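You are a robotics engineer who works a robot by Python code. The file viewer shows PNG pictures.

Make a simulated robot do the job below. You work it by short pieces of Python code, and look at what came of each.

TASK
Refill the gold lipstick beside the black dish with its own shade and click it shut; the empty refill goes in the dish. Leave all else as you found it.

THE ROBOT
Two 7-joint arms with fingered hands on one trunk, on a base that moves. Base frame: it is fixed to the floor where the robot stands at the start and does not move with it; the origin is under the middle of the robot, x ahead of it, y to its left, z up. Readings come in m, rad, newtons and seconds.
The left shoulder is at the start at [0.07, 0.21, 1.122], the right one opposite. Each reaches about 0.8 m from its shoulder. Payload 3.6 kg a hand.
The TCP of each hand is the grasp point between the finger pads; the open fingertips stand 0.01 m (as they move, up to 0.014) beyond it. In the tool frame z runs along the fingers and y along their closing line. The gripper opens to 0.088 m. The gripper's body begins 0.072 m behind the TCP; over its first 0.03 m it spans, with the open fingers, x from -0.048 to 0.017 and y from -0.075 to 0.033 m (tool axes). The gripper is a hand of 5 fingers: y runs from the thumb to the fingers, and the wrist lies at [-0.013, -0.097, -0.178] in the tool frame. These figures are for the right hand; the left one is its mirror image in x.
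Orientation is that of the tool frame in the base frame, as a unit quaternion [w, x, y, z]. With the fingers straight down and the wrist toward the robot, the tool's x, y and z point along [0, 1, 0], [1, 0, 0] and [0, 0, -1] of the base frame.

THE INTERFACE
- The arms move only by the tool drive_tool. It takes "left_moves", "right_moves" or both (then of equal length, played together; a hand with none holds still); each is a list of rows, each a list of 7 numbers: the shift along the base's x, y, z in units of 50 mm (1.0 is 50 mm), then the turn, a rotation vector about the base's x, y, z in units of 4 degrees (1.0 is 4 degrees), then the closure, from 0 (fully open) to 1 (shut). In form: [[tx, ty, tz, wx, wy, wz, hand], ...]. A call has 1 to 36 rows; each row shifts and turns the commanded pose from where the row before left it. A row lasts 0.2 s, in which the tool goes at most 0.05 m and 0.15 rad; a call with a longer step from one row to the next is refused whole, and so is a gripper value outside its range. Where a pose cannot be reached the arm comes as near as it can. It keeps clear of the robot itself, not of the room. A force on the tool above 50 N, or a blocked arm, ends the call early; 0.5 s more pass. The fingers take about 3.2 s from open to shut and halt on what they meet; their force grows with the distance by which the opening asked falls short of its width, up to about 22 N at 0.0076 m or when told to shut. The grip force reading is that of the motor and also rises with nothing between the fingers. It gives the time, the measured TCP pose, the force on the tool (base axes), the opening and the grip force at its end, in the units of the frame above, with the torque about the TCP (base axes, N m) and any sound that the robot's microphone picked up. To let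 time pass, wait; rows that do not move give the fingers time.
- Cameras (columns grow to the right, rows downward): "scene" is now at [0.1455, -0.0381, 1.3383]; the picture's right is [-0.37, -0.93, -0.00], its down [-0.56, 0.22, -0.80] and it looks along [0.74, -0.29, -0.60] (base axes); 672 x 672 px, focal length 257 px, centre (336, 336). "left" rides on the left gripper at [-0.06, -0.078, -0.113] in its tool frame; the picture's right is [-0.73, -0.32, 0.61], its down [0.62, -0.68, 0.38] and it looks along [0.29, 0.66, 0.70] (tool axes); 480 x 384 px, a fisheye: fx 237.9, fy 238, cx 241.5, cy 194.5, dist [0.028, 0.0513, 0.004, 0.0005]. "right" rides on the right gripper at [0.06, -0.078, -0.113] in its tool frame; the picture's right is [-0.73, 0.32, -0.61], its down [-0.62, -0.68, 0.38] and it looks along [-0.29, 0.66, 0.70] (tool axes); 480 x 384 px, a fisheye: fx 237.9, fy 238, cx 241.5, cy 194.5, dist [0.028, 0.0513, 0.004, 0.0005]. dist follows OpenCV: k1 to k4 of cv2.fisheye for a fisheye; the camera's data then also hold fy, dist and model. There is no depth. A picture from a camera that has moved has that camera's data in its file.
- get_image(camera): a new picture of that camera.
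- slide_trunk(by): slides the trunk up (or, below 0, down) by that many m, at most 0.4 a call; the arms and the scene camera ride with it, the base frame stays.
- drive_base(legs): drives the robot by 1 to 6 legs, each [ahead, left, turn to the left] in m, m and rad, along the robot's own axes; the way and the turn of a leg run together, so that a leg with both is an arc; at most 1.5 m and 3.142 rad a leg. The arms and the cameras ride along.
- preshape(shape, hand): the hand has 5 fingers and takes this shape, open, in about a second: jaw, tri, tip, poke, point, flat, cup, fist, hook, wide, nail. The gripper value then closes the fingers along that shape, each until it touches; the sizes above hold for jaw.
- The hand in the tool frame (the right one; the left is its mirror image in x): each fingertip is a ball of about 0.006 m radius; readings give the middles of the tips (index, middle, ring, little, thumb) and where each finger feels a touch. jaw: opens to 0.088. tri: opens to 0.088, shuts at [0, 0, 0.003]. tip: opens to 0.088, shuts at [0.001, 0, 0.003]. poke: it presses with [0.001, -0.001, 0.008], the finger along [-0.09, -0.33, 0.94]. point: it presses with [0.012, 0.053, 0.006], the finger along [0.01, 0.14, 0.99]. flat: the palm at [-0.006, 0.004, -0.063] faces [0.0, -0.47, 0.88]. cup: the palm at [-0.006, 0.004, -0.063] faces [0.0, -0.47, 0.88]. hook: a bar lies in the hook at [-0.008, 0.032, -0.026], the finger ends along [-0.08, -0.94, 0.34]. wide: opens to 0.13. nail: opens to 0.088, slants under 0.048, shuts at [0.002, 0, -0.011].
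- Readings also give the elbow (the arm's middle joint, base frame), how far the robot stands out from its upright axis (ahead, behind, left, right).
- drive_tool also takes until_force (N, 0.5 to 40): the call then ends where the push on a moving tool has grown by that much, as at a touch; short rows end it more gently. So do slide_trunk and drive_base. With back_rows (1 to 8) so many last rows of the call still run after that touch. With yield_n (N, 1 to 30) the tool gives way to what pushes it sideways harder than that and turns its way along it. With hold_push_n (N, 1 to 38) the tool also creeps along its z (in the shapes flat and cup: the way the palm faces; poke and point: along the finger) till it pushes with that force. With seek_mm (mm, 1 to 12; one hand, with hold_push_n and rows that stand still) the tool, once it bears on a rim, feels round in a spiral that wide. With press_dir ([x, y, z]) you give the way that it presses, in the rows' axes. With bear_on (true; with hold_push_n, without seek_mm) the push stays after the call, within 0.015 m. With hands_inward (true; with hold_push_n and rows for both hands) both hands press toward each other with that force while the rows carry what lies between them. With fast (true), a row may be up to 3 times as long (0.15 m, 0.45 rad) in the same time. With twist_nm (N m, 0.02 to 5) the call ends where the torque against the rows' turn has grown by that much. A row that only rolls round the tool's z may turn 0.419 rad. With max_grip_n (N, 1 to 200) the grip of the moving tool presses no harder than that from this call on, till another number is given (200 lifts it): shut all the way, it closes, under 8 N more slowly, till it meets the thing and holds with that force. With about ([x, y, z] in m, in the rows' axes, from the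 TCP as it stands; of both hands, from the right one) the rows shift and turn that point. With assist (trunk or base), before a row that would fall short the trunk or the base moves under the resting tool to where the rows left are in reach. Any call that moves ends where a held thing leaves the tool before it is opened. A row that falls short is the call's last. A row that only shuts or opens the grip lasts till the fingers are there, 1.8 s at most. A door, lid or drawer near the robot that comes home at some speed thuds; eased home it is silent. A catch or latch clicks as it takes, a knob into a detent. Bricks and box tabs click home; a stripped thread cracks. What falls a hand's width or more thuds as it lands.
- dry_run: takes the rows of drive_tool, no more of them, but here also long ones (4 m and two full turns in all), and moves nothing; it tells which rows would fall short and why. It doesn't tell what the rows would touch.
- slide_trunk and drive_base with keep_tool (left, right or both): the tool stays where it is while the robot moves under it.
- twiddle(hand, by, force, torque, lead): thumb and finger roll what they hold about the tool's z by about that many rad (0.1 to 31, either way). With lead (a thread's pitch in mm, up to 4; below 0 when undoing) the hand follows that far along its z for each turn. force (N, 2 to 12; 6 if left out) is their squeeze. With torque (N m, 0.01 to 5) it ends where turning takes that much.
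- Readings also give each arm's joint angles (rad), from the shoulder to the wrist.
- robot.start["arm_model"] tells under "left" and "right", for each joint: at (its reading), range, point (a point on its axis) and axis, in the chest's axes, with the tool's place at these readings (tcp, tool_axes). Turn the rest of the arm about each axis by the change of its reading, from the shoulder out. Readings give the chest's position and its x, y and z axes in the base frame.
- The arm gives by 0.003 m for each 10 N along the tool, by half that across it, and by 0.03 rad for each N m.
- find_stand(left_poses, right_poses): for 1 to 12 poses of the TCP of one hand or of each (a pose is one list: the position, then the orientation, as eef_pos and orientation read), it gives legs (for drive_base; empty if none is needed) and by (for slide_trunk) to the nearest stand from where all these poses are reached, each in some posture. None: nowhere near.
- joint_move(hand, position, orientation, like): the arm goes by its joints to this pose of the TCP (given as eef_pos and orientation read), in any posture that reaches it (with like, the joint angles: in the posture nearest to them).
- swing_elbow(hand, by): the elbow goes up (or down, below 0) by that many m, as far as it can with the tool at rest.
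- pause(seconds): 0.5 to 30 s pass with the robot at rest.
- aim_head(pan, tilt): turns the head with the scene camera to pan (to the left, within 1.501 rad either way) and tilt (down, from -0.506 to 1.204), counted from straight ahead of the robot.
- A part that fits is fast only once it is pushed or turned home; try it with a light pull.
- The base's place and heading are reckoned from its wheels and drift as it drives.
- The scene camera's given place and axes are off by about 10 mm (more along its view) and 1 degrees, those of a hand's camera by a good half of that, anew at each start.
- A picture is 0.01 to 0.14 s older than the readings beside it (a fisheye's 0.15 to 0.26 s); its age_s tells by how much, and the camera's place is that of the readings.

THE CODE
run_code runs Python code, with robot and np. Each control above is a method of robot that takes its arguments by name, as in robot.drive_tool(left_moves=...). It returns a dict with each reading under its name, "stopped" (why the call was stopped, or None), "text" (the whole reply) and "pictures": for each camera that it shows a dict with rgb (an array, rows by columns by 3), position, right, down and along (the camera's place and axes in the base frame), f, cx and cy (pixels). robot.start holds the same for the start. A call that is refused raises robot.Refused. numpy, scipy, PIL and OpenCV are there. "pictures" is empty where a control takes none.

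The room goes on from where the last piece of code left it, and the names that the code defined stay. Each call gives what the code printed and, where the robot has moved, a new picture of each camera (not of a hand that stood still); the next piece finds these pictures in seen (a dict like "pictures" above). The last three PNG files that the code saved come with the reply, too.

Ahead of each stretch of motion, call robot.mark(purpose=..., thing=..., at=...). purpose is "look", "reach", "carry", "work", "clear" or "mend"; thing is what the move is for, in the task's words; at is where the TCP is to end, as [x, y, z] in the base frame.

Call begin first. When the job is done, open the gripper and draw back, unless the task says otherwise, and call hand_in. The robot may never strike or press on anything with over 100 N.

Request:
begin()

```text
The code runs in /workdir/runs/start0.
time: 0.0
left_eef_pos: [0.5516, 0.043, 1.0182]
left_orientation: [0.0, 0.706, 0.708, -0.001]
left_ft_force: [-0.3, -0.9, 0.0]
left_ft_torque: [-0.01, -0.02, 0.0]
left_gripper_width: 0.0875
left_gripper_force: 0.0
left_shape: jaw
left_fingertips: [[-0.0053, 0.0488, 0.0021], [0.0084, 0.0504, 0.0038], [0.0228, 0.049, 0.0001], [0.0358, 0.0478, -0.0165], [-0.0006, -0.0503, 0.0017]]
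left_joint angles: [1.819, 0.49, -1.634, 1.796, 1.168, -1.412, 1.351]
left_elbow: [0.3447, 0.3263, 1.1886]
right_eef_pos: [0.433, -0.3696, 1.0598]
right_orientation: [-0.001, 0.707, 0.707, -0.001]
right_ft_force: [-0.2, -0.4, -0.2]
right_ft_torque: [0.0, -0.01, -0.03]
right_gripper_width: 0.0878
right_gripper_force: 0.0
right_shape: jaw
right_fingertips: [[0.0043, 0.0489, 0.002], [-0.0084, 0.0503, 0.0029], [-0.0225, 0.0495, -0.0004], [-0.0361, 0.0486, -0.0155], [-0.0005, -0.0498, 0.0014]]
right_joint angles: [0.792, 1.581, -0.379, 2.161, -1.693, 1.372, -2.543]
right_elbow: [0.0937, -0.516, 1.1351]
trunk travel left (down, up): [-0.658, 0.282]
robot x, y, heading: [0.0002, 0.0002, 0.004]
stands out: [0.615, 0.267, 0.387, 0.583]
chest position: [0.0017, -0.0017, 1.1213]
chest axes: [[1.0, 0.0, -0.0024], [0.0, 1.0, 0.0012], [0.0024, -0.0012, 1.0]]
head pan, tilt: [-0.377, 0.641]
at 0 s; pictures: scene, right, left
```

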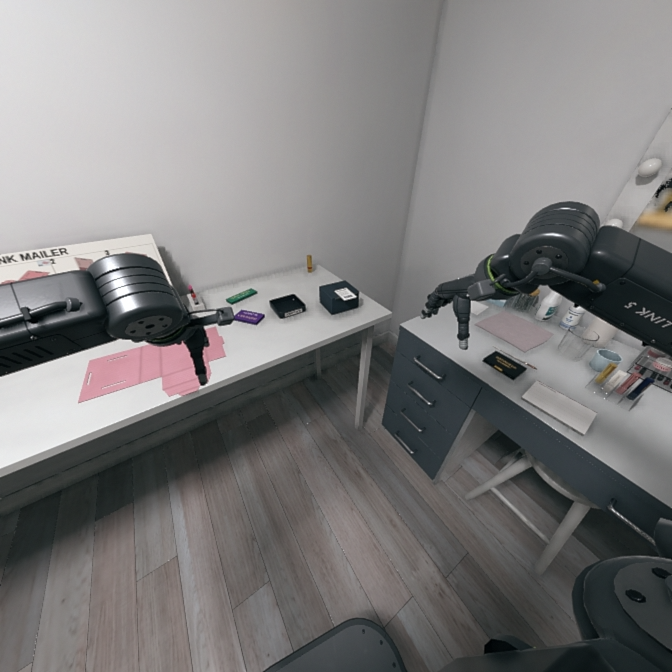

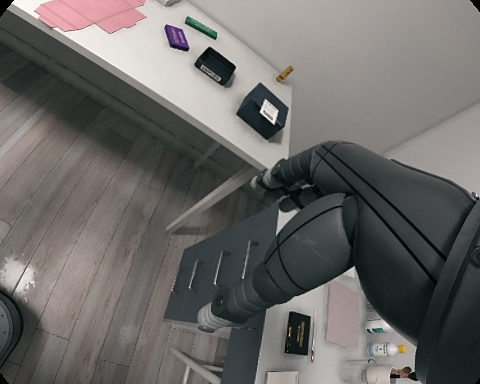

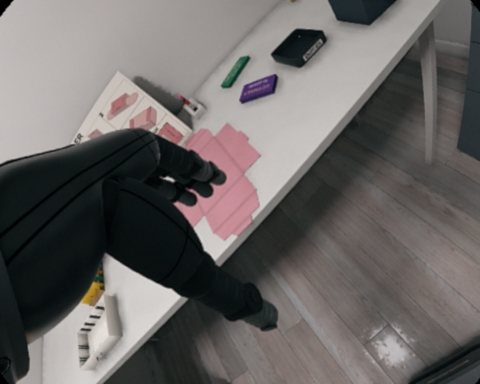

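```python
from PIL import Image
import numpy as np
print(robot.start.keys())
P=robot.start['pictures']
for k,v in P.items():
    print(k,{a:(b if a!='rgb' else b.shape) for a,b in v.items()})
def crop(pic,box,s,name):
    im=Image.fromarray(pic['rgb']).crop(box)
    im=im.resize((int(im.width*s),int(im.height*s)),Image.LANCZOS); im.save(name)
crop(P['scene'],(170,230,410,370),5,'a.png')
crop(P['scene'],(440,260,672,460),5,'b.png')
crop(P['right'],(130,0,330,170),5,'c.png')
print(robot.start['arm_model'])
```

```text
dict_keys(['stopped', 'text', 'time', 'left_eef_pos', 'left_orientation', 'left_ft_force', 'left_ft_torque', 'left_gripper_width', 'left_gripper_force', 'left_shape', 'left_fingertips', 'left_joint angles', 'left_elbow', 'right_eef_pos', 'right_orientation', 'right_ft_force', 'right_ft_torque', 'right_gripper_width', 'right_gripper_force', 'right_shape', 'right_fingertips', 'right_joint angles', 'right_elbow', 'trunk travel left (down, up)', 'robot x, y, heading', 'stands out', 'chest position', 'chest axes', 'head pan, tilt', 'pictures', 'arm_model'])
scene {'position': array([ 0.1455, -0.0381,  1.3383]), 'right': array([-3.681e-01, -9.298e-01, -2.000e-04]), 'down': array([-0.5579,  0.221 , -0.7999]), 'along': array([ 0.7438, -0.2944, -0.6001]), 'f': 257.0, 'cx': 336.0, 'cy': 336.0, 'age_s': 0.039, 'rgb': (672, 672, 3)}
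right {'position': array([ 0.3539, -0.3096,  1.1732]), 'right': array([ 0.3244, -0.7269,  0.6054]), 'down': array([-0.6806, -0.6238, -0.3844]), 'along': array([ 0.657 , -0.2873, -0.697 ]), 'f': 237.9, 'cx': 241.5, 'cy': 194.5, 'fy': 238.0, 'dist': array([0.028 , 0.0513, 0.004 , 0.0005]), 'model': 'fisheye', 'age_s': 0.237, 'rgb': (384, 480, 3)}
left {'position': array([ 0.4744, -0.0178,  1.1328]), 'right': array([-0.3223, -0.7263, -0.6071]), 'down': array([-0.6814,  0.6232, -0.3838]), 'along': array([ 0.6571,  0.29  , -0.6958]), 'f': 237.9, 'cx': 241.5, 'cy': 194.5, 'fy': 238.0, 'dist': array([0.028 , 0.0513, 0.004 , 0.0005]), 'model': 'fisheye', 'age_s': 0.194, 'rgb': (384, 480, 3)}
{'left': {'at': [1.81863, 0.48991, -1.6338, 1.79542, 1.16763, -1.41249, 1.35054], 'range': [[-1.15192, 2.96706], [-0.40143, 2.56563], [-2.56563, 2.56563], [0.03491, 2.51327], [-2.86234, 2.86234], [-1.41372, 1.41372], [-3.00197, 3.00197]], 'point': [[0.0673, 0.1437, 0.0001], [0.0673, 0.2116, 0.0001], [0.1459, 0.2549, 0.0201], [0.3432, 0.3304, 0.0686], [0.3955, 0.2483, 0.0757], [0.4487, 0.0575, 0.077], [0.4819, 0.0575, 0.0332]], 'axis': [[0.0, -1.0, 0.0012], [-0.2477, 0.0011, 0.9688], [-0.8549, -0.4708, -0.2181], [0.2185, 0.0545, -0.9743], [-0.2683, 0.9633, -0.0063], [-0.7773, -0.2203, -0.5893], [-0.6043, 0.0005, 0.7968]], 'slides': [False, False, False, False, False, False, False], 'tcp': [0.5461, 0.0447, -0.1005], 'tool_axes': [[-0.0011, 1.0, -0.0015], [1.0, 0.0012, 0.0031], [0.0031, -0.0015, -1.0]]}, 'right': {'at': [0.79168, 1.58092, -0.37821, 2.16019, -1.69367, 1.37148, -2.54225], 'range': [[-1.15192, 2.96706], [-0.40143, 2.56563], [-2.56563, 2.56563], [0.03491, 2.51327], [-2.86234, 2.86234], [-1.41372, 1.41372], [-3.00197, 3.00197]], 'point': [[0.0673, -0.1411, 0.0005], [0.0673, -0.209,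 0.0006], [0.0666, -0.301, 0.0013], [0.0917, -0.5158, 0.0149], [0.1775, -0.4885, 0.0525], [0.3289, -0.379, 0.1181], [0.3622, -0.3791, 0.0743]], 'axis': [[0.0, -1.0, 0.0012], [-0.7009, -0.0008, -0.7133], [-0.0073, -0.9999, 0.0083], [-0.4041, 0.0105, 0.9147], [0.7644, 0.5531, 0.3314], [-0.449, 0.8255, -0.342], [0.6048, -0.0009, -0.7964]], 'slides': [False, False, False, False, False, False, False], 'tcp': [0.4265, -0.3666, -0.0594], 'tool_axes': [[0.0002, 1.0, -0.001], [1.0, -0.0002, 0.0038], [0.0038, -0.001, -1.0]]}}
at 0 s; pictures: a.png, b.png, c.png
```

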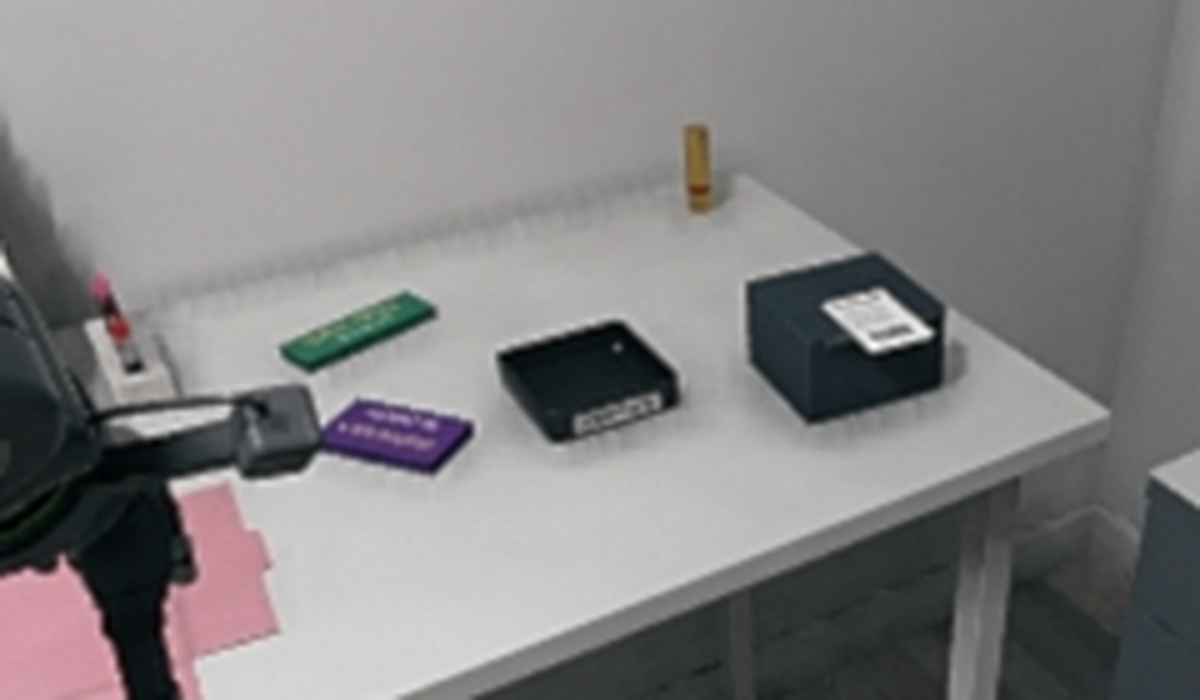

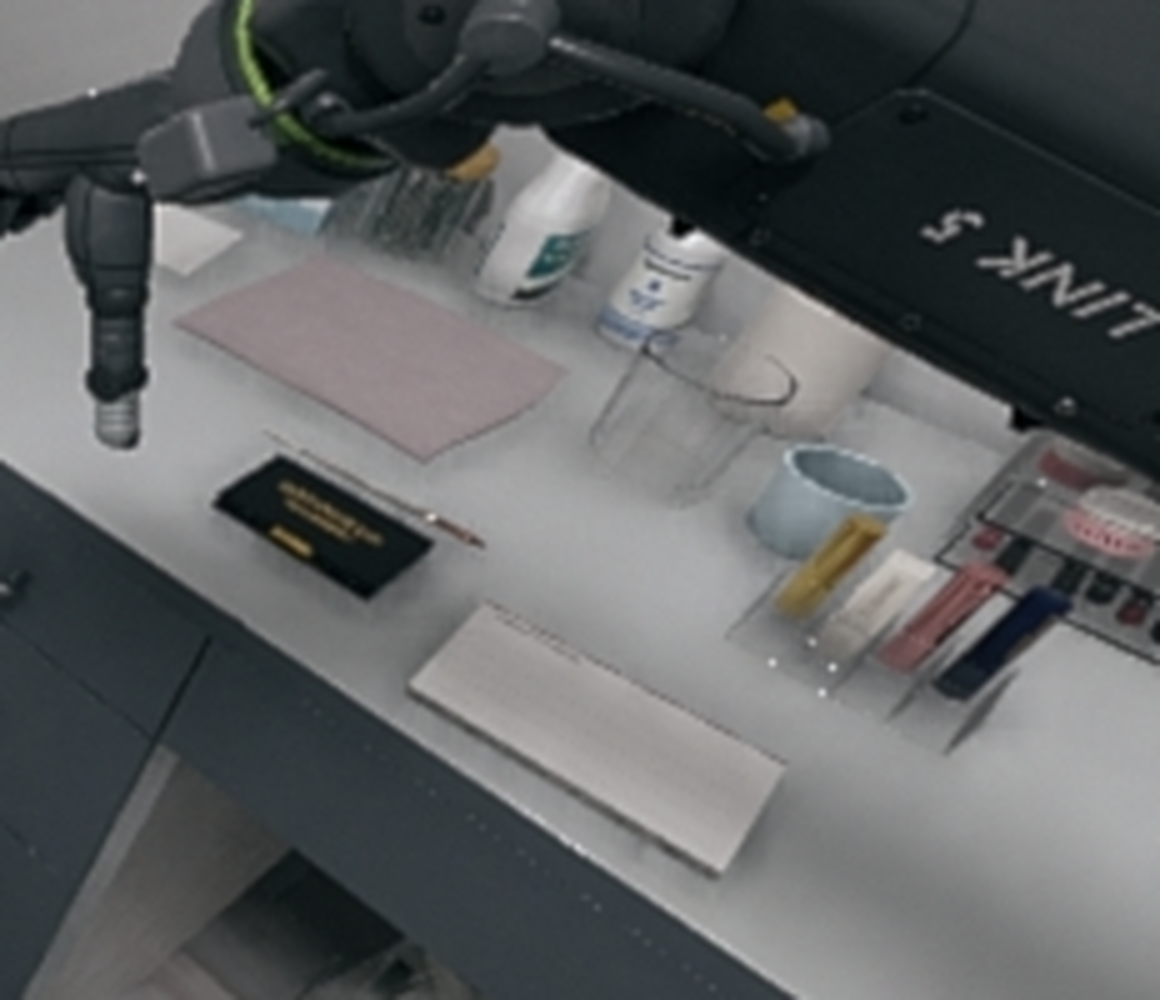

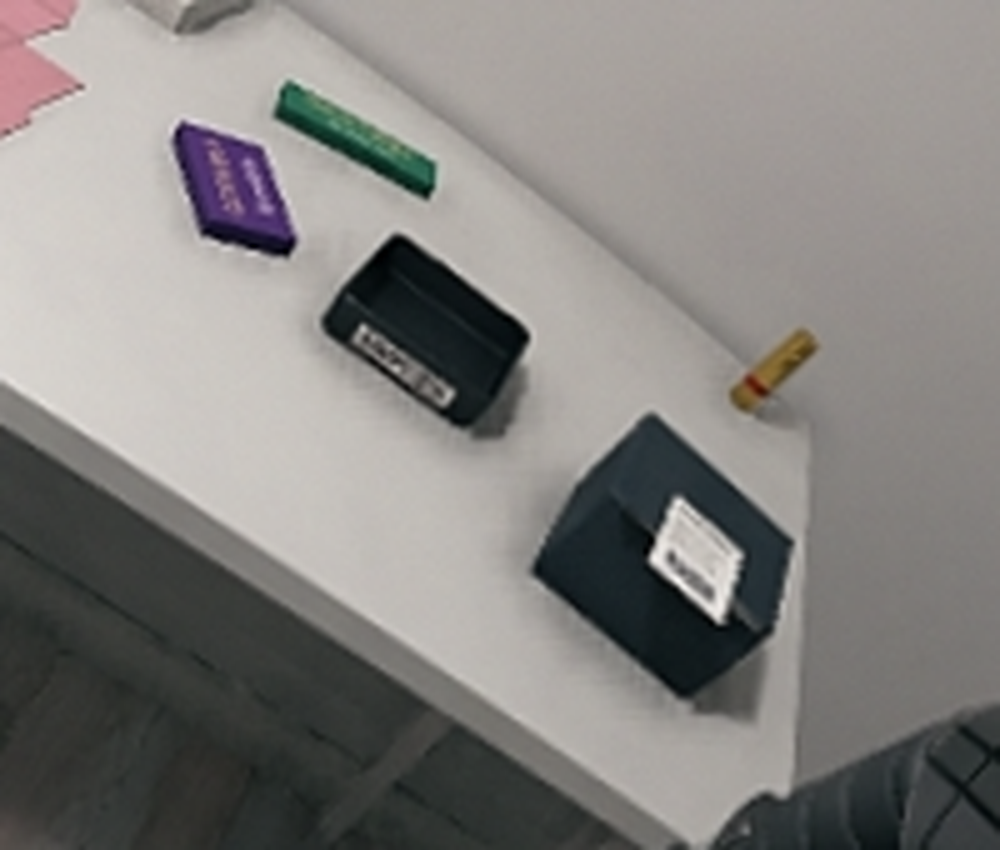

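```python
import cv2
crop(P['left'],(150,0,400,160),5,'a.png')
crop(P['left'],(40,40,240,384),3,'b.png')
def ray(pic,u,v):
    if pic.get('model')=='fisheye':
        K=np.array([[pic['f'],0,pic['cx']],[0,pic['fy'],pic['cy']],[0,0,1.]])
        xd=(u-pic['cx'])/pic['f']; yd=(v-pic['cy'])/pic['fy']
        td=np.hypot(xd,yd); k=pic['dist']; t=td
        for _ in range(30):
            f=t*(1+k[0]*t**2+k[1]*t**4+k[2]*t**6+k[3]*t**8)-td
            df=1+3*k[0]*t**2+5*k[1]*t**4+7*k[2]*t**6+9*k[3]*t**8
            t-=f/df
        s=np.sin(t)/td if td>1e-9 else 1
        c=np.array([xd*s,yd*s,np.cos(t)])
    else:
        c=np.array([(u-pic['cx'])/pic['f'],(v-pic['cy'])/pic['f'],1.])
    d=c[0]*np.array(pic['right'])+c[1]*np.array(pic['down'])+c[2]*np.array(pic['along'])
    return np.array(pic['position'],float),d/np.linalg.norm(d)
def proj(pic,p):
    d=np.array(p,float)-pic['position']
    c=np.array([d@pic['right'],d@pic['down'],d@pic['along']])
    if pic.get('model')=='fisheye':
        r=np.hypot(c[0],c[1]); t=np.arctan2(r,c[2]); k=pic['dist']
        td=t*(1+k[0]*t**2+k[1]*t**4+k[2]*t**6+k[3]*t**8)
        return np.array([pic['cx']+pic['f']*td*c[0]/r,pic['cy']+pic['fy']*td*c[1]/r])
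    return np.array([pic['cx']+pic['f']*c[0]/c[2],pic['cy']+pic['f']*c[1]/c[2]])
def tri(*rays):
    A=np.zeros((3,3));b=np.zeros(3)
    for o,d in rays:
        M=np.eye(3)-np.outer(d,d);A+=M;b+=M@o
    p=np.linalg.solve(A,b)
    return p,[float(np.linalg.norm(np.cross(p-o,d))) for o,d in rays]
def onz(pic,u,v,z):
    o,d=ray(pic,u,v); return o+d*(z-o[2])/d[2]
np.set_printoptions(precision=4,suppress=True)
S=lambda u,v:(170+u/5-.5,230+v/5-.5)
R=lambda u,v:(130+u/5-.5,v/5-.5)
print('lip base',tri(ray(P['scene'],*S(700,210)),ray(P['right'],*R(742,402))))
print('lip top',tri(ray(P['scene'],*S(696,127)),ray(P['right'],*R(808,338))))
print('box corner',tri(ray(P['scene'],*S(808,420)),ray(P['right'],*R(533,572))))
print('purple corner',tri(ray(P['scene'],*S(438,470)),ray(P['right'],*R(203,237))))
print('table corner',tri(ray(P['scene'],*S(742,173)),ray(P['right'],*R(808,425))))
```

```text
lip base (array([ 1.445 , -0.3954,  0.7711]), [0.00408367876396844, 0.00408367876396826])
lip top (array([ 1.4322, -0.3926,  0.8659]), [0.005905283692830177, 0.005905283692830312])
box corner (array([ 0.9723, -0.3454,  0.7811]), [0.007686643514822513, 0.00768664351482263])
purple corner (array([ 0.9915, -0.0567,  0.7923]), [0.00758418495182535, 0.007584184951825574])
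table corner (array([ 1.4869, -0.4583,  0.7883]), [0.004685027143923739, 0.0046850271439242445])
at 0 s; pictures: a.png, b.png
```

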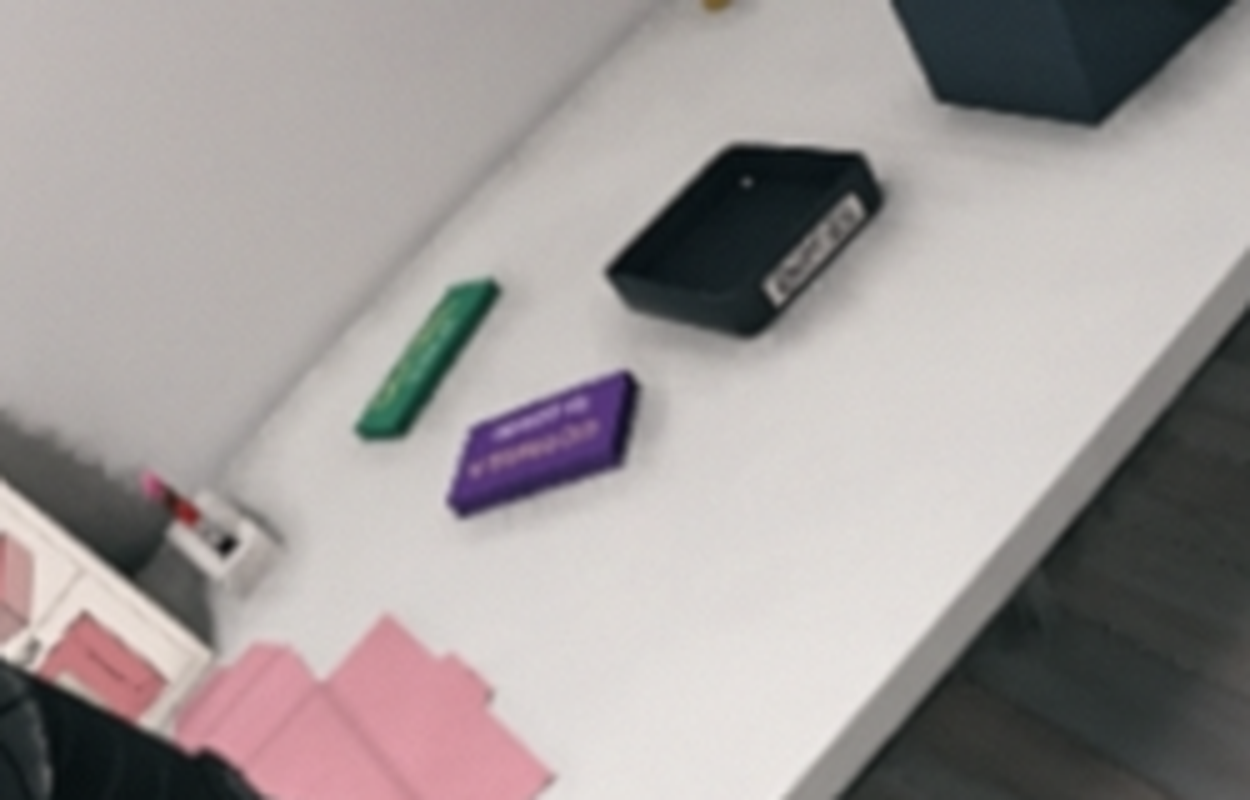

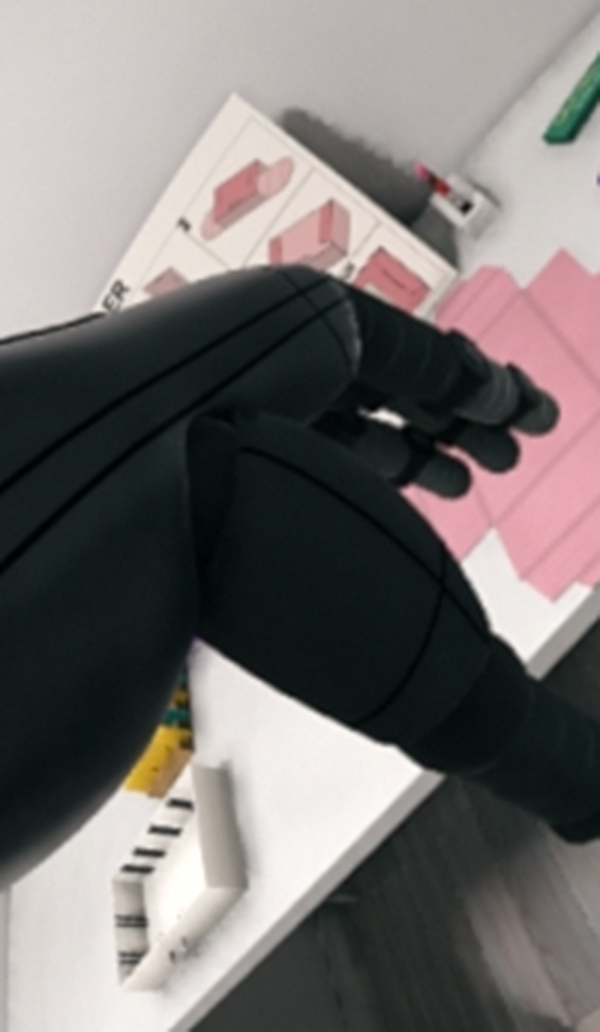

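```python
L=lambda u,v:(150+u/5-.5,v/5-.5)
print('lip base',tri(ray(P['scene'],*S(700,210)),ray(P['right'],*R(742,402)),ray(P['left'],*L(716,6))))
print('box corner',tri(ray(P['scene'],*S(808,420)),ray(P['right'],*R(533,572)),ray(P['left'],*L(1098,125))))
print('purple',tri(ray(P['scene'],*S(438,470)),ray(P['right'],*R(203,237)),ray(P['left'],*L(622,465))))
print('dish',tri(ray(P['scene'],*S(555,442)),ray(P['right'],*R(325,330)),ray(P['left'],*L(753,336))))
zt=0.76
sc=P['scene']
for n,uv in dict(fr=(391,312),fl=(0,469),fm=(200,390),br=(318,264),bl=(200,291),lip=(310,272),hold=(198,309),holdb=(191,297),dish=(288,311),van1=(400,325),van2=(672,502),van3=(560,430)).items():
    print(n,onz(sc,*uv,zt))
for n,uv in dict(leg=(360,428),van=(382,425),van2=(432,480),stool=(468,497),stool2=(540,572),basefront=(360,618)).items():
    print(n,onz(sc,*uv,0))
```

```text
lip base (array([ 1.3552, -0.3836,  0.8064]), [0.013183543768450084, 0.006713681537618998, 0.007738874832746737])
box corner (array([ 0.9186, -0.3369,  0.8153]), [0.013549935850625767, 0.008839339833834338, 0.005722161029504806])
purple (array([ 0.9688, -0.0643,  0.8063]), [0.011082570504735316, 0.007775668895271519, 0.006812237595129235])
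dish (array([ 0.9742, -0.154 ,  0.8081]), [0.012408017240168837, 0.007670049010183578, 0.007919499528770062])
fr [ 0.9348 -0.6038  0.76  ]
fl [0.6796 0.5526 0.76  ]
fm [0.7639 0.1457 0.76  ]
br [ 1.5696 -0.486   0.76  ]
bl [1.4485 0.1617 0.76  ]
lip [ 1.4726 -0.4065  0.76  ]
hold [1.2664 0.1655 0.76  ]
holdb [1.3975 0.1995 0.76  ]
dish [ 1.1053 -0.1956  0.76  ]
van1 [ 0.8363 -0.5852  0.76  ]
van2 [ 0.0949 -0.746   0.76  ]
van3 [ 0.2873 -0.7013  0.76  ]
leg [ 0.915  -0.4942  0.    ]
van [ 0.885  -0.6244  0.    ]
van2 [ 0.5204 -0.6992 -0.    ]
stool [ 0.3949 -0.8079  0.    ]
stool2 [ 0.0846 -0.8698  0.    ]
basefront [ 0.2336 -0.1637  0.    ]
at 0 s; pictures: none, as the robot has not moved
```

```python
from scipy.spatial.transform import Rotation as Rot
from PIL import ImageDraw
def q2R(q): return Rot.from_quat([q[1],q[2],q[3],q[0]]).as_matrix()
def R2q(R):
    q=Rot.from_matrix(R).as_quat(); return [float(q[3]),float(q[0]),float(q[1]),float(q[2])]
def snap(cam,n=6):
    acc=[]
    for i in range(n):
        r=robot.get_image(camera=cam); p=r['pictures'][cam]; acc.append(p['rgb'].astype(float))
    p=dict(p); p['rgb']=np.clip(np.mean(acc,0)+.5,0,255).astype(np.uint8); p['std']=float(np.std(acc,0).mean()); return p
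r=robot.get_image(camera='scene'); print(r.keys(), r['text'])
P0={c:snap(c) for c in ['scene','left','right']}
print([P0[c]['std'] for c in P0])
st=robot.start
def tips(st,h): return np.array(st[h+'_eef_pos'])+np.array(st[h+'_fingertips'])@q2R(st[h+'_orientation']).T
def view(pic,box,s,name,pts=(),gamma=1.0,grid=0,lines=()):
    a=pic['rgb']
    if gamma!=1: a=(255*(a/255.)**gamma).astype(np.uint8)
    im=Image.fromarray(a).crop(box)
    im=im.resize((int(im.width*s),int(im.height*s)),Image.BICUBIC)
    d=ImageDraw.Draw(im)
    T=lambda uv:((uv[0]+.5-box[0])*s,(uv[1]+.5-box[1])*s)
    for p in pts:
        x,y=T(proj(pic,p)); d.line([x-5,y,x+5,y],fill=(0,255,0)); d.line([x,y-5,x,y+5],fill=(0,255,0))
    for l in lines:
        d.line([T(proj(pic,p)) for p in l],fill=(0,255,255))
    if name: im.save(name)
    return im
a=view(P0['scene'],(180,340,230,400),10,None,tips(st,'left'),.6)
b=view(P0['scene'],(405,280,485,360),10,None,tips(st,'right'),.6)
def side(ims,name):
    W=sum(i.width for i in ims);H=max(i.height for i in ims);o=Image.new('RGB',(W,H));x=0
    for i in ims:o.paste(i,(x,0));x+=i.width
    o.save(name)
side([a,b],'a.png')
view(P0['left'],(150,130,310,350),5,'b.png',tips(st,'left'),.6)
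view(P0['right'],(170,130,340,350),5,'c.png',tips(st,'right'),.6)
```

```text
dict_keys(['stopped', 'text', 'taken', 'pictures']) taken
[0.6682215336999491, 3.048664192018171, 4.631183684968598]
at 0 s; pictures: a.png, b.png, c.png
```

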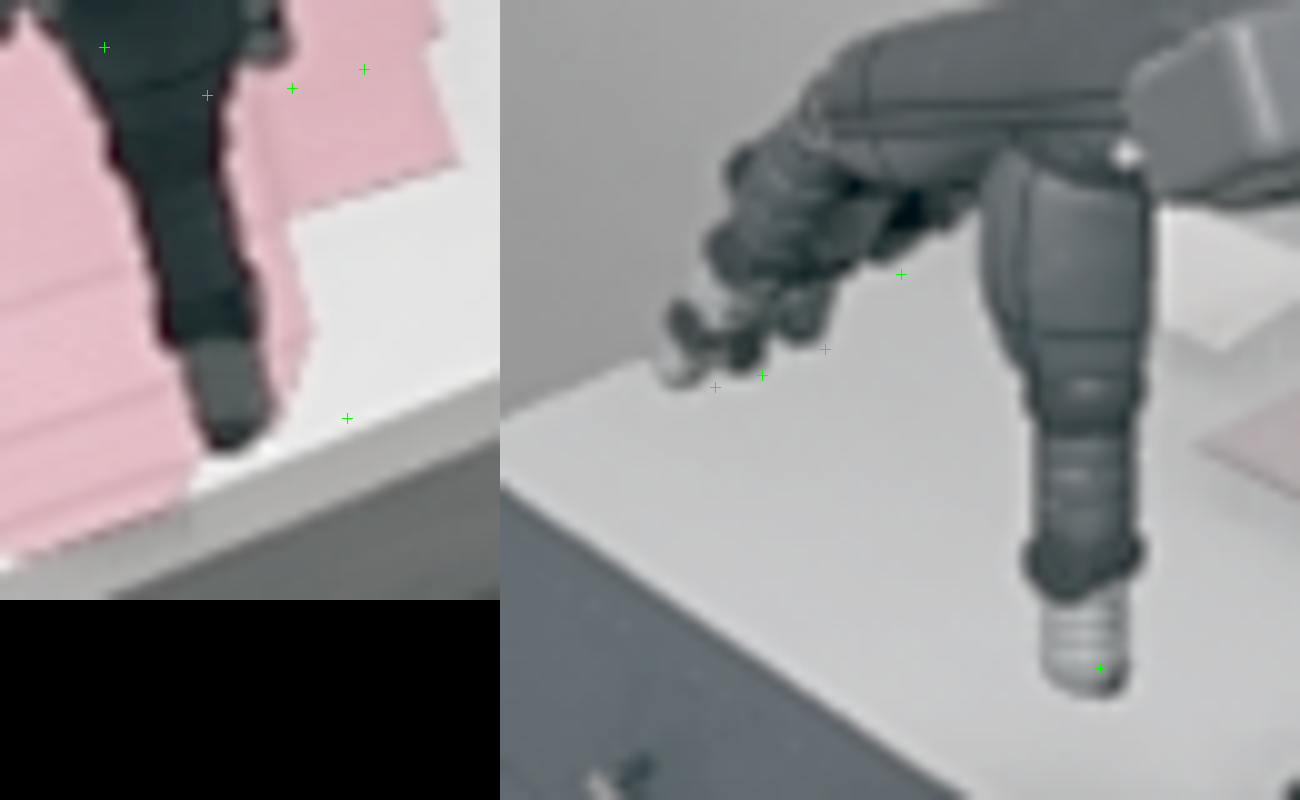

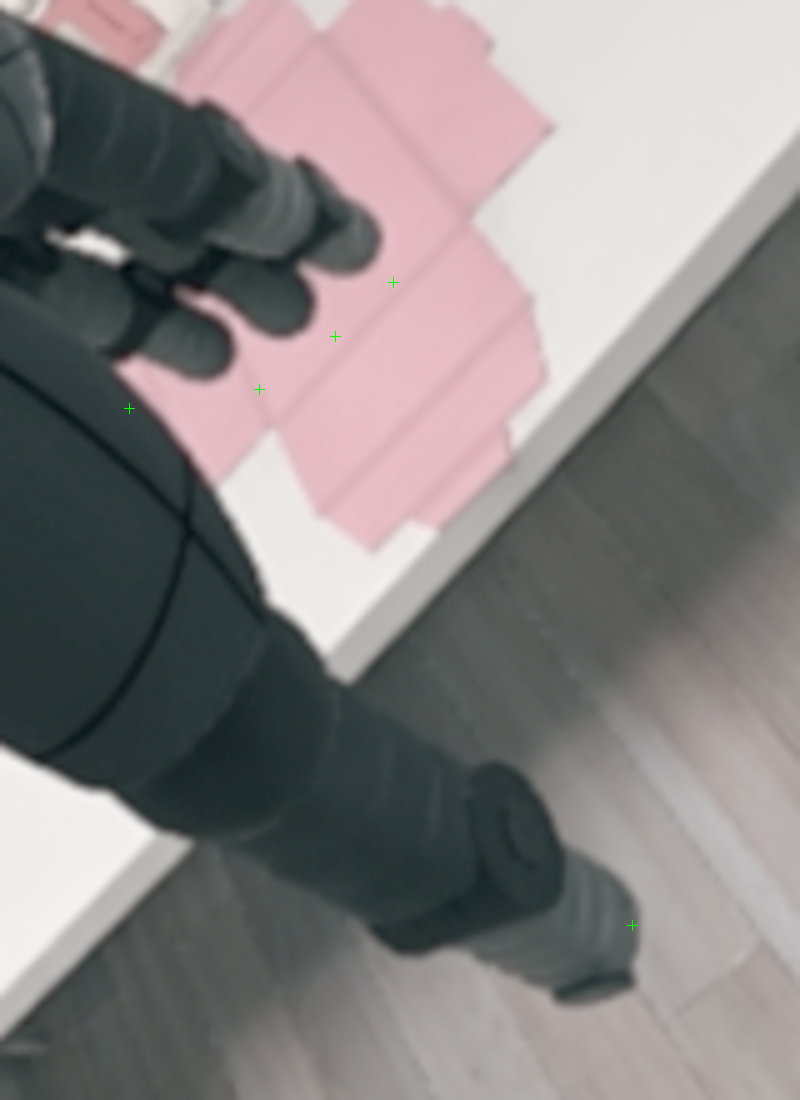

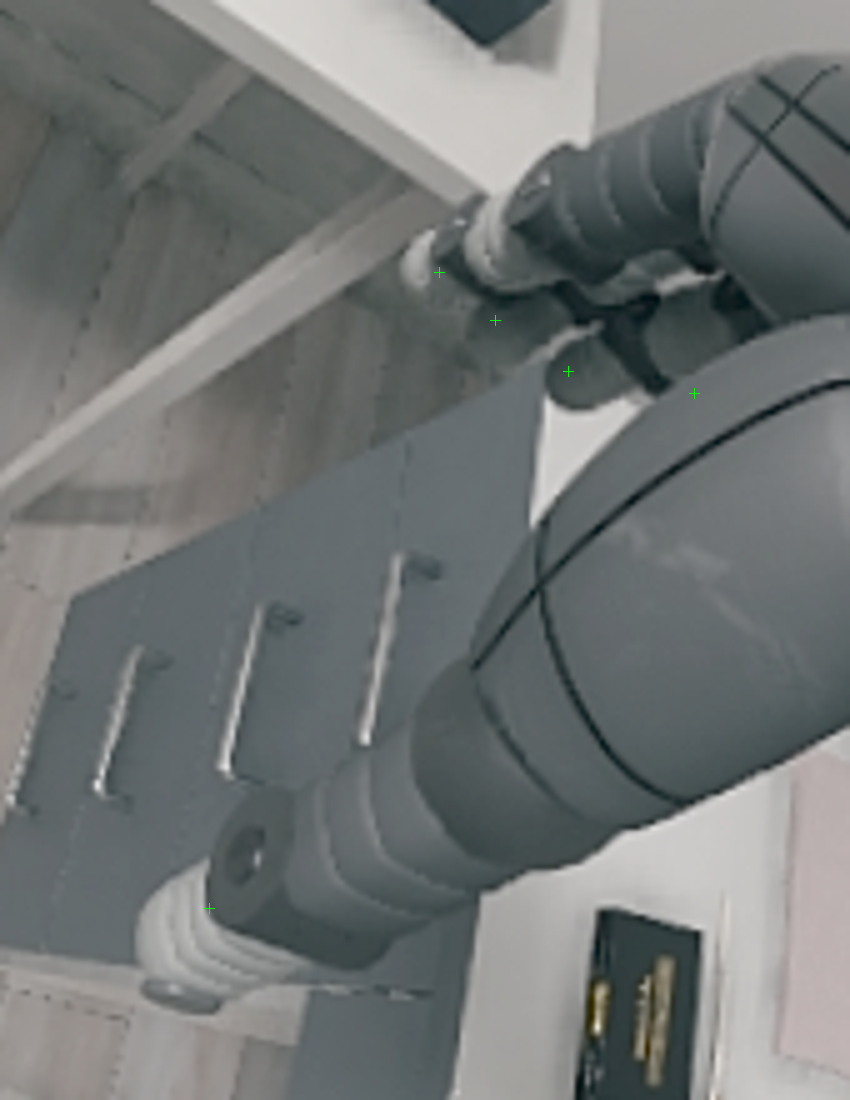

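```python
view(P0['scene'],(140,240,400,410),5,'a.png',gamma=.8)
view(P0['left'],(170,0,450,250),4,'b.png',gamma=.8)
view(P0['right'],(20,0,310,250),4,'c.png',gamma=.8)
```

```text
at 0 s; pictures: a.png, b.png, c.png
```

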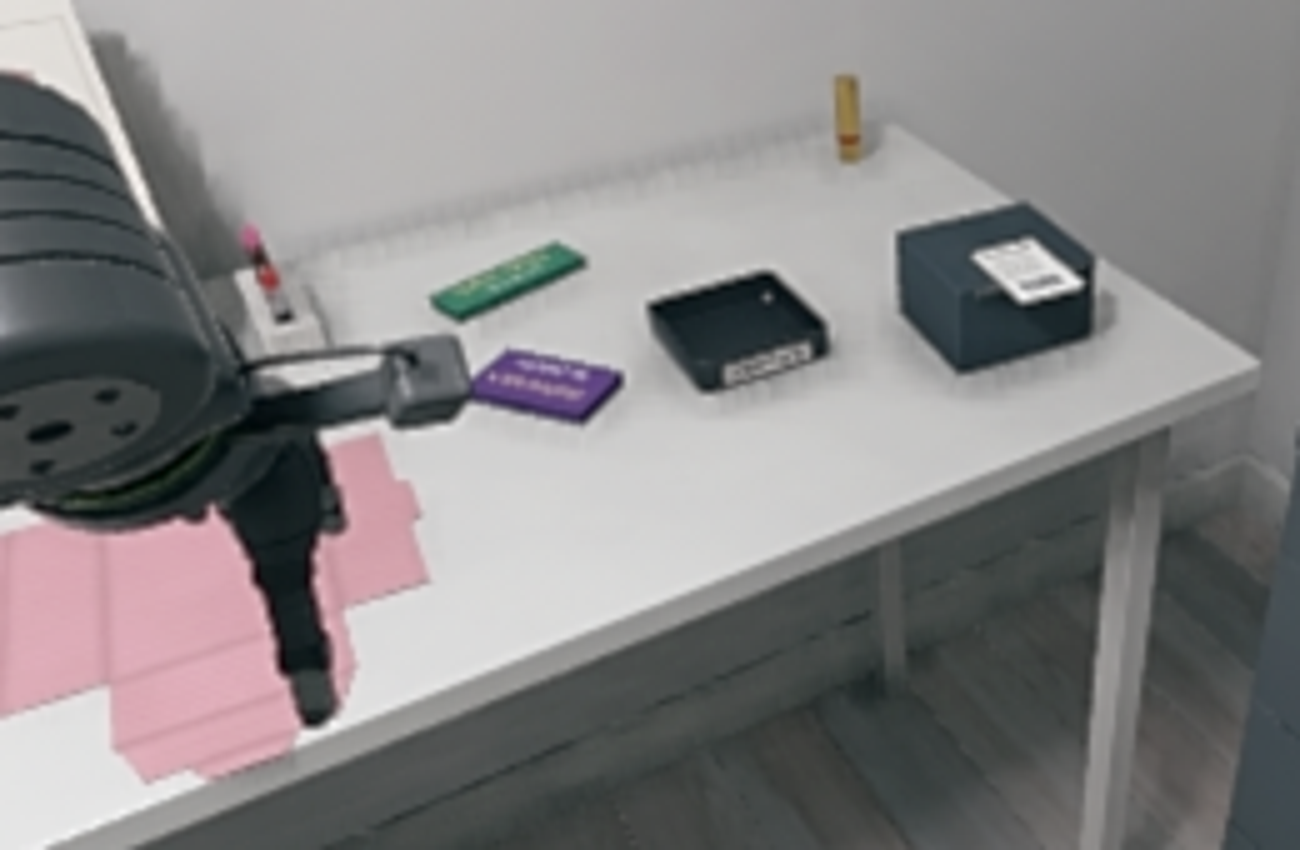

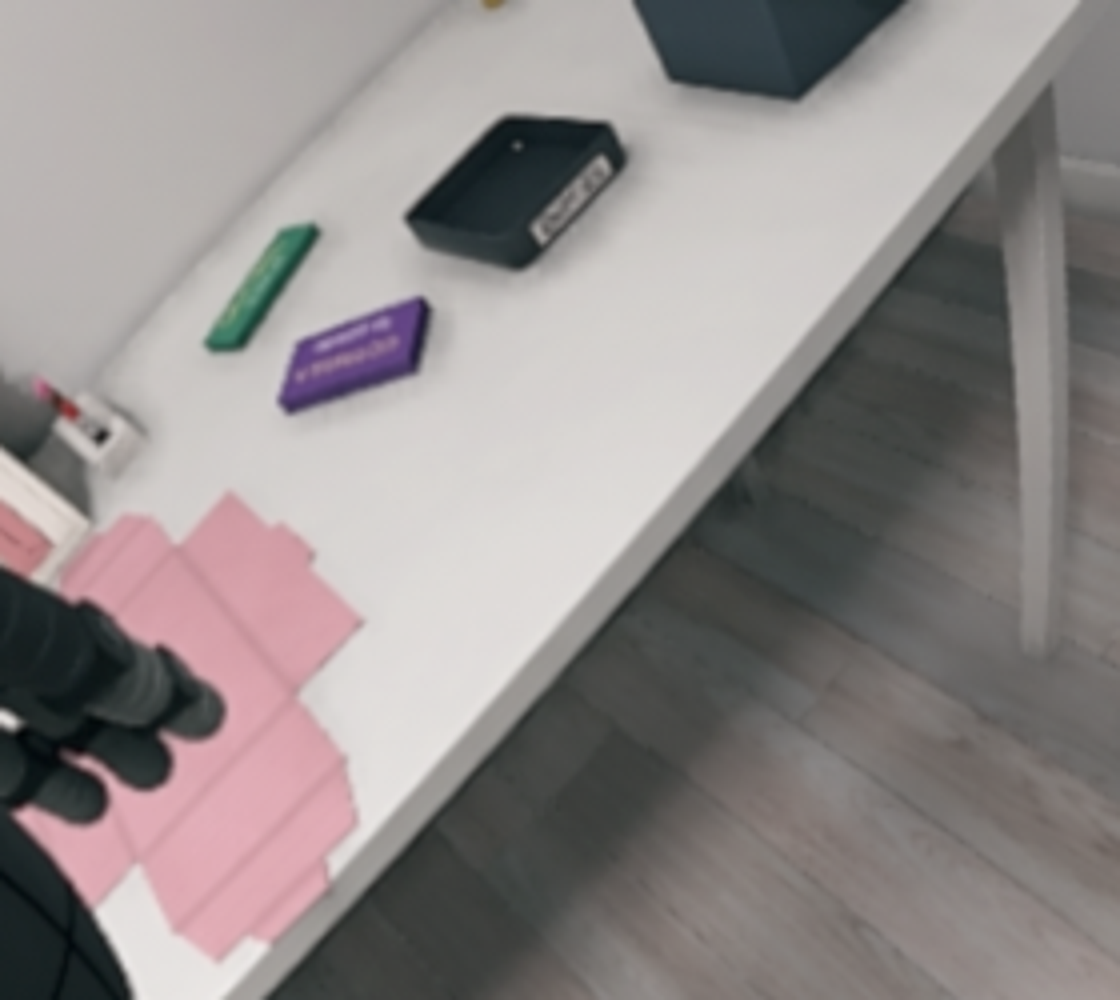

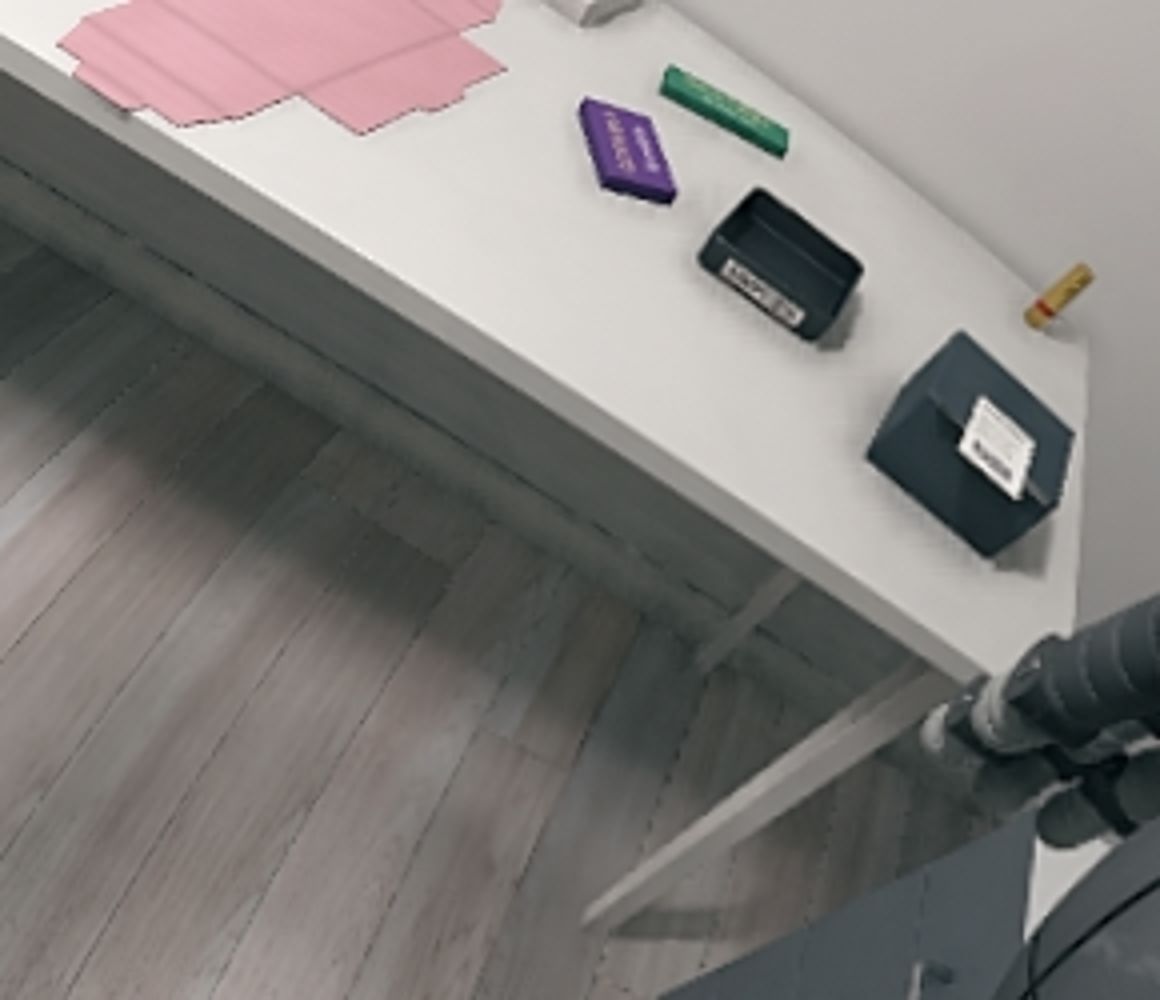

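```python
from scipy.optimize import least_squares
def U(box0,s): return lambda u,v:(box0[0]+u/s-.5,box0[1]+v/s-.5)
def corr(pic,x):
    R=np.array([pic['right'],pic['down'],pic['along']],float).T
    u_,s_,v_=np.linalg.svd(R); R=u_@v_
    R2=R@Rot.from_rotvec(x[3:]).as_matrix(); p=dict(pic)
    p['position']=np.array(pic['position'])+R@x[:3]; p['right'],p['down'],p['along']=R2.T; return p
PICS={'s0':('scene',P0['scene'],0),'l0':('left',P0['left'],0),'r0':('right',P0['right'],0)}
OBS=[]  # (pic, point name, uv, sigma)
FIX=[]  # (pic, xyz, uv, sigma)
def add(pic,box0,s,d,sig=.6):
    f=U(box0,s)
    for n,uv in d.items(): OBS.append((pic,n,f(*uv),sig))
# names ending _t lie on the table top, _f on the floor
add('s0',(140,240),5,dict(m1_t=(430,581),m2_t=(381,433),m3_t=(345,608),m4_t=(108,685),m5_t=(148,783),m6_t=(113,748),pur_t=(584,423),pur2_t=(624,383),gr_t=(460,322),gr2_t=(587,266),bx1_t=(958,372),bx2_t=(899,309),bx3_t=(1092,331),bxtop=(896,233),bxtop2=(1027,202),cbr_t=(893,124),liptop=(846,76),lab1=(724,386),lab2=(812,360)))
add('l0',(170,0),4,dict(m1_t=(364,622),m2_t=(230,490),m3_t=(298,694),m4_t=(138,861),m5_t=(219,962),m6_t=(175,931),pur_t=(417,372),pur2_t=(431,312),gr_t=(240,349),gr2_t=(318,233),bx1_t=(799,99),bx2_t=(670,80),lab1=(542,247),lab2=(613,172),leg_f=(1037,655)))
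add('r0',(20,0),4,dict(m1_t=(361,134),m2_t=(507,69),m3_t=(301,94),m5_t=(56,43),pur_t=(603,188),pur2_t=(672,204),gr_t=(660,93),gr2_t=(783,157),bx1_t=(866,457),bx3_t=(988,559),bxtop=(961,330),bxtop2=(1075,433),cbr_t=(1088,341),liptop=(1086,269),lab1=(720,275),lab2=(795,328),leg_f=(587,920)))
OBS.append(('s0','leg_f',(359.5,427),1.0))
tl,tr=tips(st,'left'),tips(st,'right')
f=U((180,340),10); FIX.append(('s0',tl[4],f(229,412),1.))
f=U((405,280),10)
for i,uv in [(0,(180,365)),(1,(240,350)),(2,(302,318)),(4,(587,662))]: FIX.append(('s0',tr[i],f(*uv),1.))
f=U((150,130),5)
for i,uv,sg in [(0,(347,238),1.5),(1,(281,303),1.5),(2,(203,347),1.5),(4,(585,935),4)]: FIX.append(('l0',tl[i],f(*uv),sg))
f=U((170,130),5)
for i,uv,sg in [(0,(436,268),1.5),(1,(502,333),1.5),(2,(579,377),1.5),(4,(192,940),4)]: FIX.append(('r0',tr[i],f(*uv),sg))
CAL={c:np.zeros(6) for c in ['scene','left','right']}
def shift(pic,s,c):
    Rz=Rot.from_rotvec([0,0,s[2]]).as_matrix(); p=dict(pic)
    p['position']=Rz@(pic['position']-c)+c+np.array([s[0],s[1],0])
    for k in ['right','down','along']: p[k]=Rz@pic[k]
    return p
def BA(cur=0,verbose=True):
    global CAL,PT,ZT
    names=sorted({o[1] for o in OBS}); cams=['scene','left','right']
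    stands=sorted({v[2] for v in PICS.values()}-{cur})
    X0=[]
    for n in names:
        rs=[ray(corr(PICS[o[0]][1],CAL[PICS[o[0]][0]]),*o[2]) for o in OBS if o[1]==n]
        X0.append(tri(*rs)[0] if len(rs)>1 else rs[0][0]+rs[0][1]*(0.78-rs[0][0][2])/rs[0][1][2])
    x0=np.r_[np.concatenate([CAL[c] for c in cams]),0.78,np.zeros(3*len(stands)),np.ravel(X0)]
    k0=19+3*len(stands)
    def res(x,split=False):
        cal={c:x[6*i:6*i+6] for i,c in enumerate(cams)}
        pts=dict(zip(names,x[k0:].reshape(-1,3)))
        cp={}
        for k,v in PICS.items():
            p=corr(v[1],cal[v[0]])
            if v[2]!=cur:
                j=stands.index(v[2]); p=shift(p,x[19+3*j:22+3*j],np.array([.5,-.2,0]))
            cp[k]=p
        r1=[(proj(cp[o[0]],pts[o[1]])-o[2])/o[3] for o in OBS]
        r2=[(proj(corr(PICS[o[0]][1],cal[PICS[o[0]][0]]),o[1])-o[2])/o[3] for o in FIX]
        if split: return r1,r2,cal,pts
        r3=[cal['scene']/[.008,.008,.015,.014,.014,.014],cal['left']/[.005,.005,.007,.008,.008,.008],cal['right']/[.005,.005,.007,.008,.008,.008]]
        r4=[(pts[n][2]-x[18])/.001 for n in names if n.endswith('_t')]+[pts[n][2]/.005 for n in names if n.endswith('_f')]
        return np.r_[np.ravel(r1),np.ravel(r2),np.ravel(r3),r4,x[19:k0]/.02]
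    s=least_squares(res,x0,loss='soft_l1',x_scale=.01)
    r1,r2,CAL,PT=res(s.x,True); ZT=s.x[18]
    cov=np.linalg.pinv(s.jac.T@s.jac); sd=np.sqrt(np.diag(cov))
    print('ZT',ZT,sd[18],'stands',s.x[19:k0])
    for i,c in enumerate(cams): print(c,CAL[c],sd[6*i:6*i+6])
    if verbose:
        for i,n in enumerate(names): print(n,PT[n],sd[k0+3*i:k0+3*i+3])
    for o,r in zip(OBS,r1):
        if np.linalg.norm(r)>2: print('bad',o[0],o[1],r*o[3])
    for o,r in zip(FIX,r2):
        if np.linalg.norm(r)>1.5: print('badfix',o[0],o[2],r*o[3])
BA()
sc=corr(P0['scene'],CAL['scene'])
for n,uv in dict(fr=(391.5,312),fl=(0,469),fm=(200,390),br=(318,264),bl=(200,291),lip=(309.5,271),hold=(198,309),dish=(288,311),van1=(400,325),van2=(672,502),van3=(560,430)).items():
    print(n,onz(sc,*uv,ZT))
for n,uv in dict(leg=(360,428),van=(382,425),van2=(432,480),stool=(468,497),stool2=(540,572)).items():
    print(n,onz(sc,*uv,0))
```

```text
ZT 0.7997232539410154 0.003971432041970375 stands []
scene [ 0.011  -0.0032  0.0176 -0.015   0.0011 -0.0017] [0.0032 0.0027 0.0017 0.0052 0.0051 0.0031]
left [ 0.006   0.0051  0.0117 -0.0031  0.0017 -0.0072] [0.0012 0.0012 0.0028 0.0053 0.005  0.0047]
right [ 0.0007 -0.0007  0.005  -0.0007 -0.0047 -0.0045] [0.0013 0.0012 0.0029 0.0045 0.0048 0.0031]
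bx1_t [ 0.9238 -0.3412  0.7999] [0.0062 0.0028 0.004 ]
bx2_t [ 1.0315 -0.3299  0.7998] [0.008  0.0038 0.0041]
bx3_t [ 0.9386 -0.4574  0.7998] [0.0074 0.0038 0.0041]
bxtop [ 1.0294 -0.3282  0.871 ] [0.0127 0.0031 0.0065]
bxtop2 [ 1.0454 -0.4463  0.8703] [0.0163 0.0054 0.0078]
cbr_t [ 1.4096 -0.4476  0.7998] [0.0159 0.0055 0.0041]
gr2_t [ 1.2043 -0.102   0.7997] [0.0094 0.0032 0.0041]
gr_t [1.1423 0.0058 0.7997] [0.0084 0.0033 0.0041]
lab1 [ 0.9692 -0.173   0.8026] [0.007  0.0023 0.0048]
lab2 [ 0.9771 -0.2397  0.806 ] [0.0071 0.0024 0.0046]
leg_f [ 0.9001 -0.4853 -0.    ] [0.007  0.0052 0.0049]
liptop [ 1.3302 -0.3789  0.8843] [0.0222 0.005  0.008 ]
m1_t [0.8258 0.0442 0.7996] [0.0047 0.0022 0.0041]
m2_t [1.0028 0.0688 0.7997] [0.0065 0.0031 0.0041]
m3_t [0.8184 0.0925 0.7996] [0.0046 0.0025 0.0041]
m4_t [0.8013 0.216  0.7997] [0.0045 0.0034 0.0041]
m5_t [0.7151 0.1879 0.7999] [0.0038 0.003  0.004 ]
m6_t [0.7477 0.207  0.7997] [0.004  0.0033 0.0041]
pur2_t [ 1.0038 -0.1022  0.7996] [0.0067 0.0025 0.0041]
pur_t [ 0.9602 -0.0664  0.7997] [0.0061 0.0023 0.0041]
bad s0 leg_f [-1.963   0.9429]
fr [ 0.8554 -0.5611  0.7997]
fl [0.6337 0.4845 0.7997]
fm [0.7078 0.114  0.7997]
br [ 1.4063 -0.4477  0.7997]
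bl [1.3072 0.1255 0.7997]
lip [ 1.3365 -0.3796  0.7997]
hold [1.1498 0.1297 0.7997]
dish [ 1.0075 -0.1931  0.7997]
van1 [ 0.7695 -0.5439  0.7997]
van2 [ 0.1022 -0.6998  0.7997]
van3 [ 0.2777 -0.6562  0.7997]
leg [ 0.8945 -0.4983  0.    ]
van [ 0.865  -0.6266  0.    ]
van2 [ 0.5074 -0.7027  0.    ]
stool [ 0.3836 -0.811   0.    ]
stool2 [ 0.0764 -0.8748  0.    ]
at 0 s; pictures: none, as the robot has not moved
```

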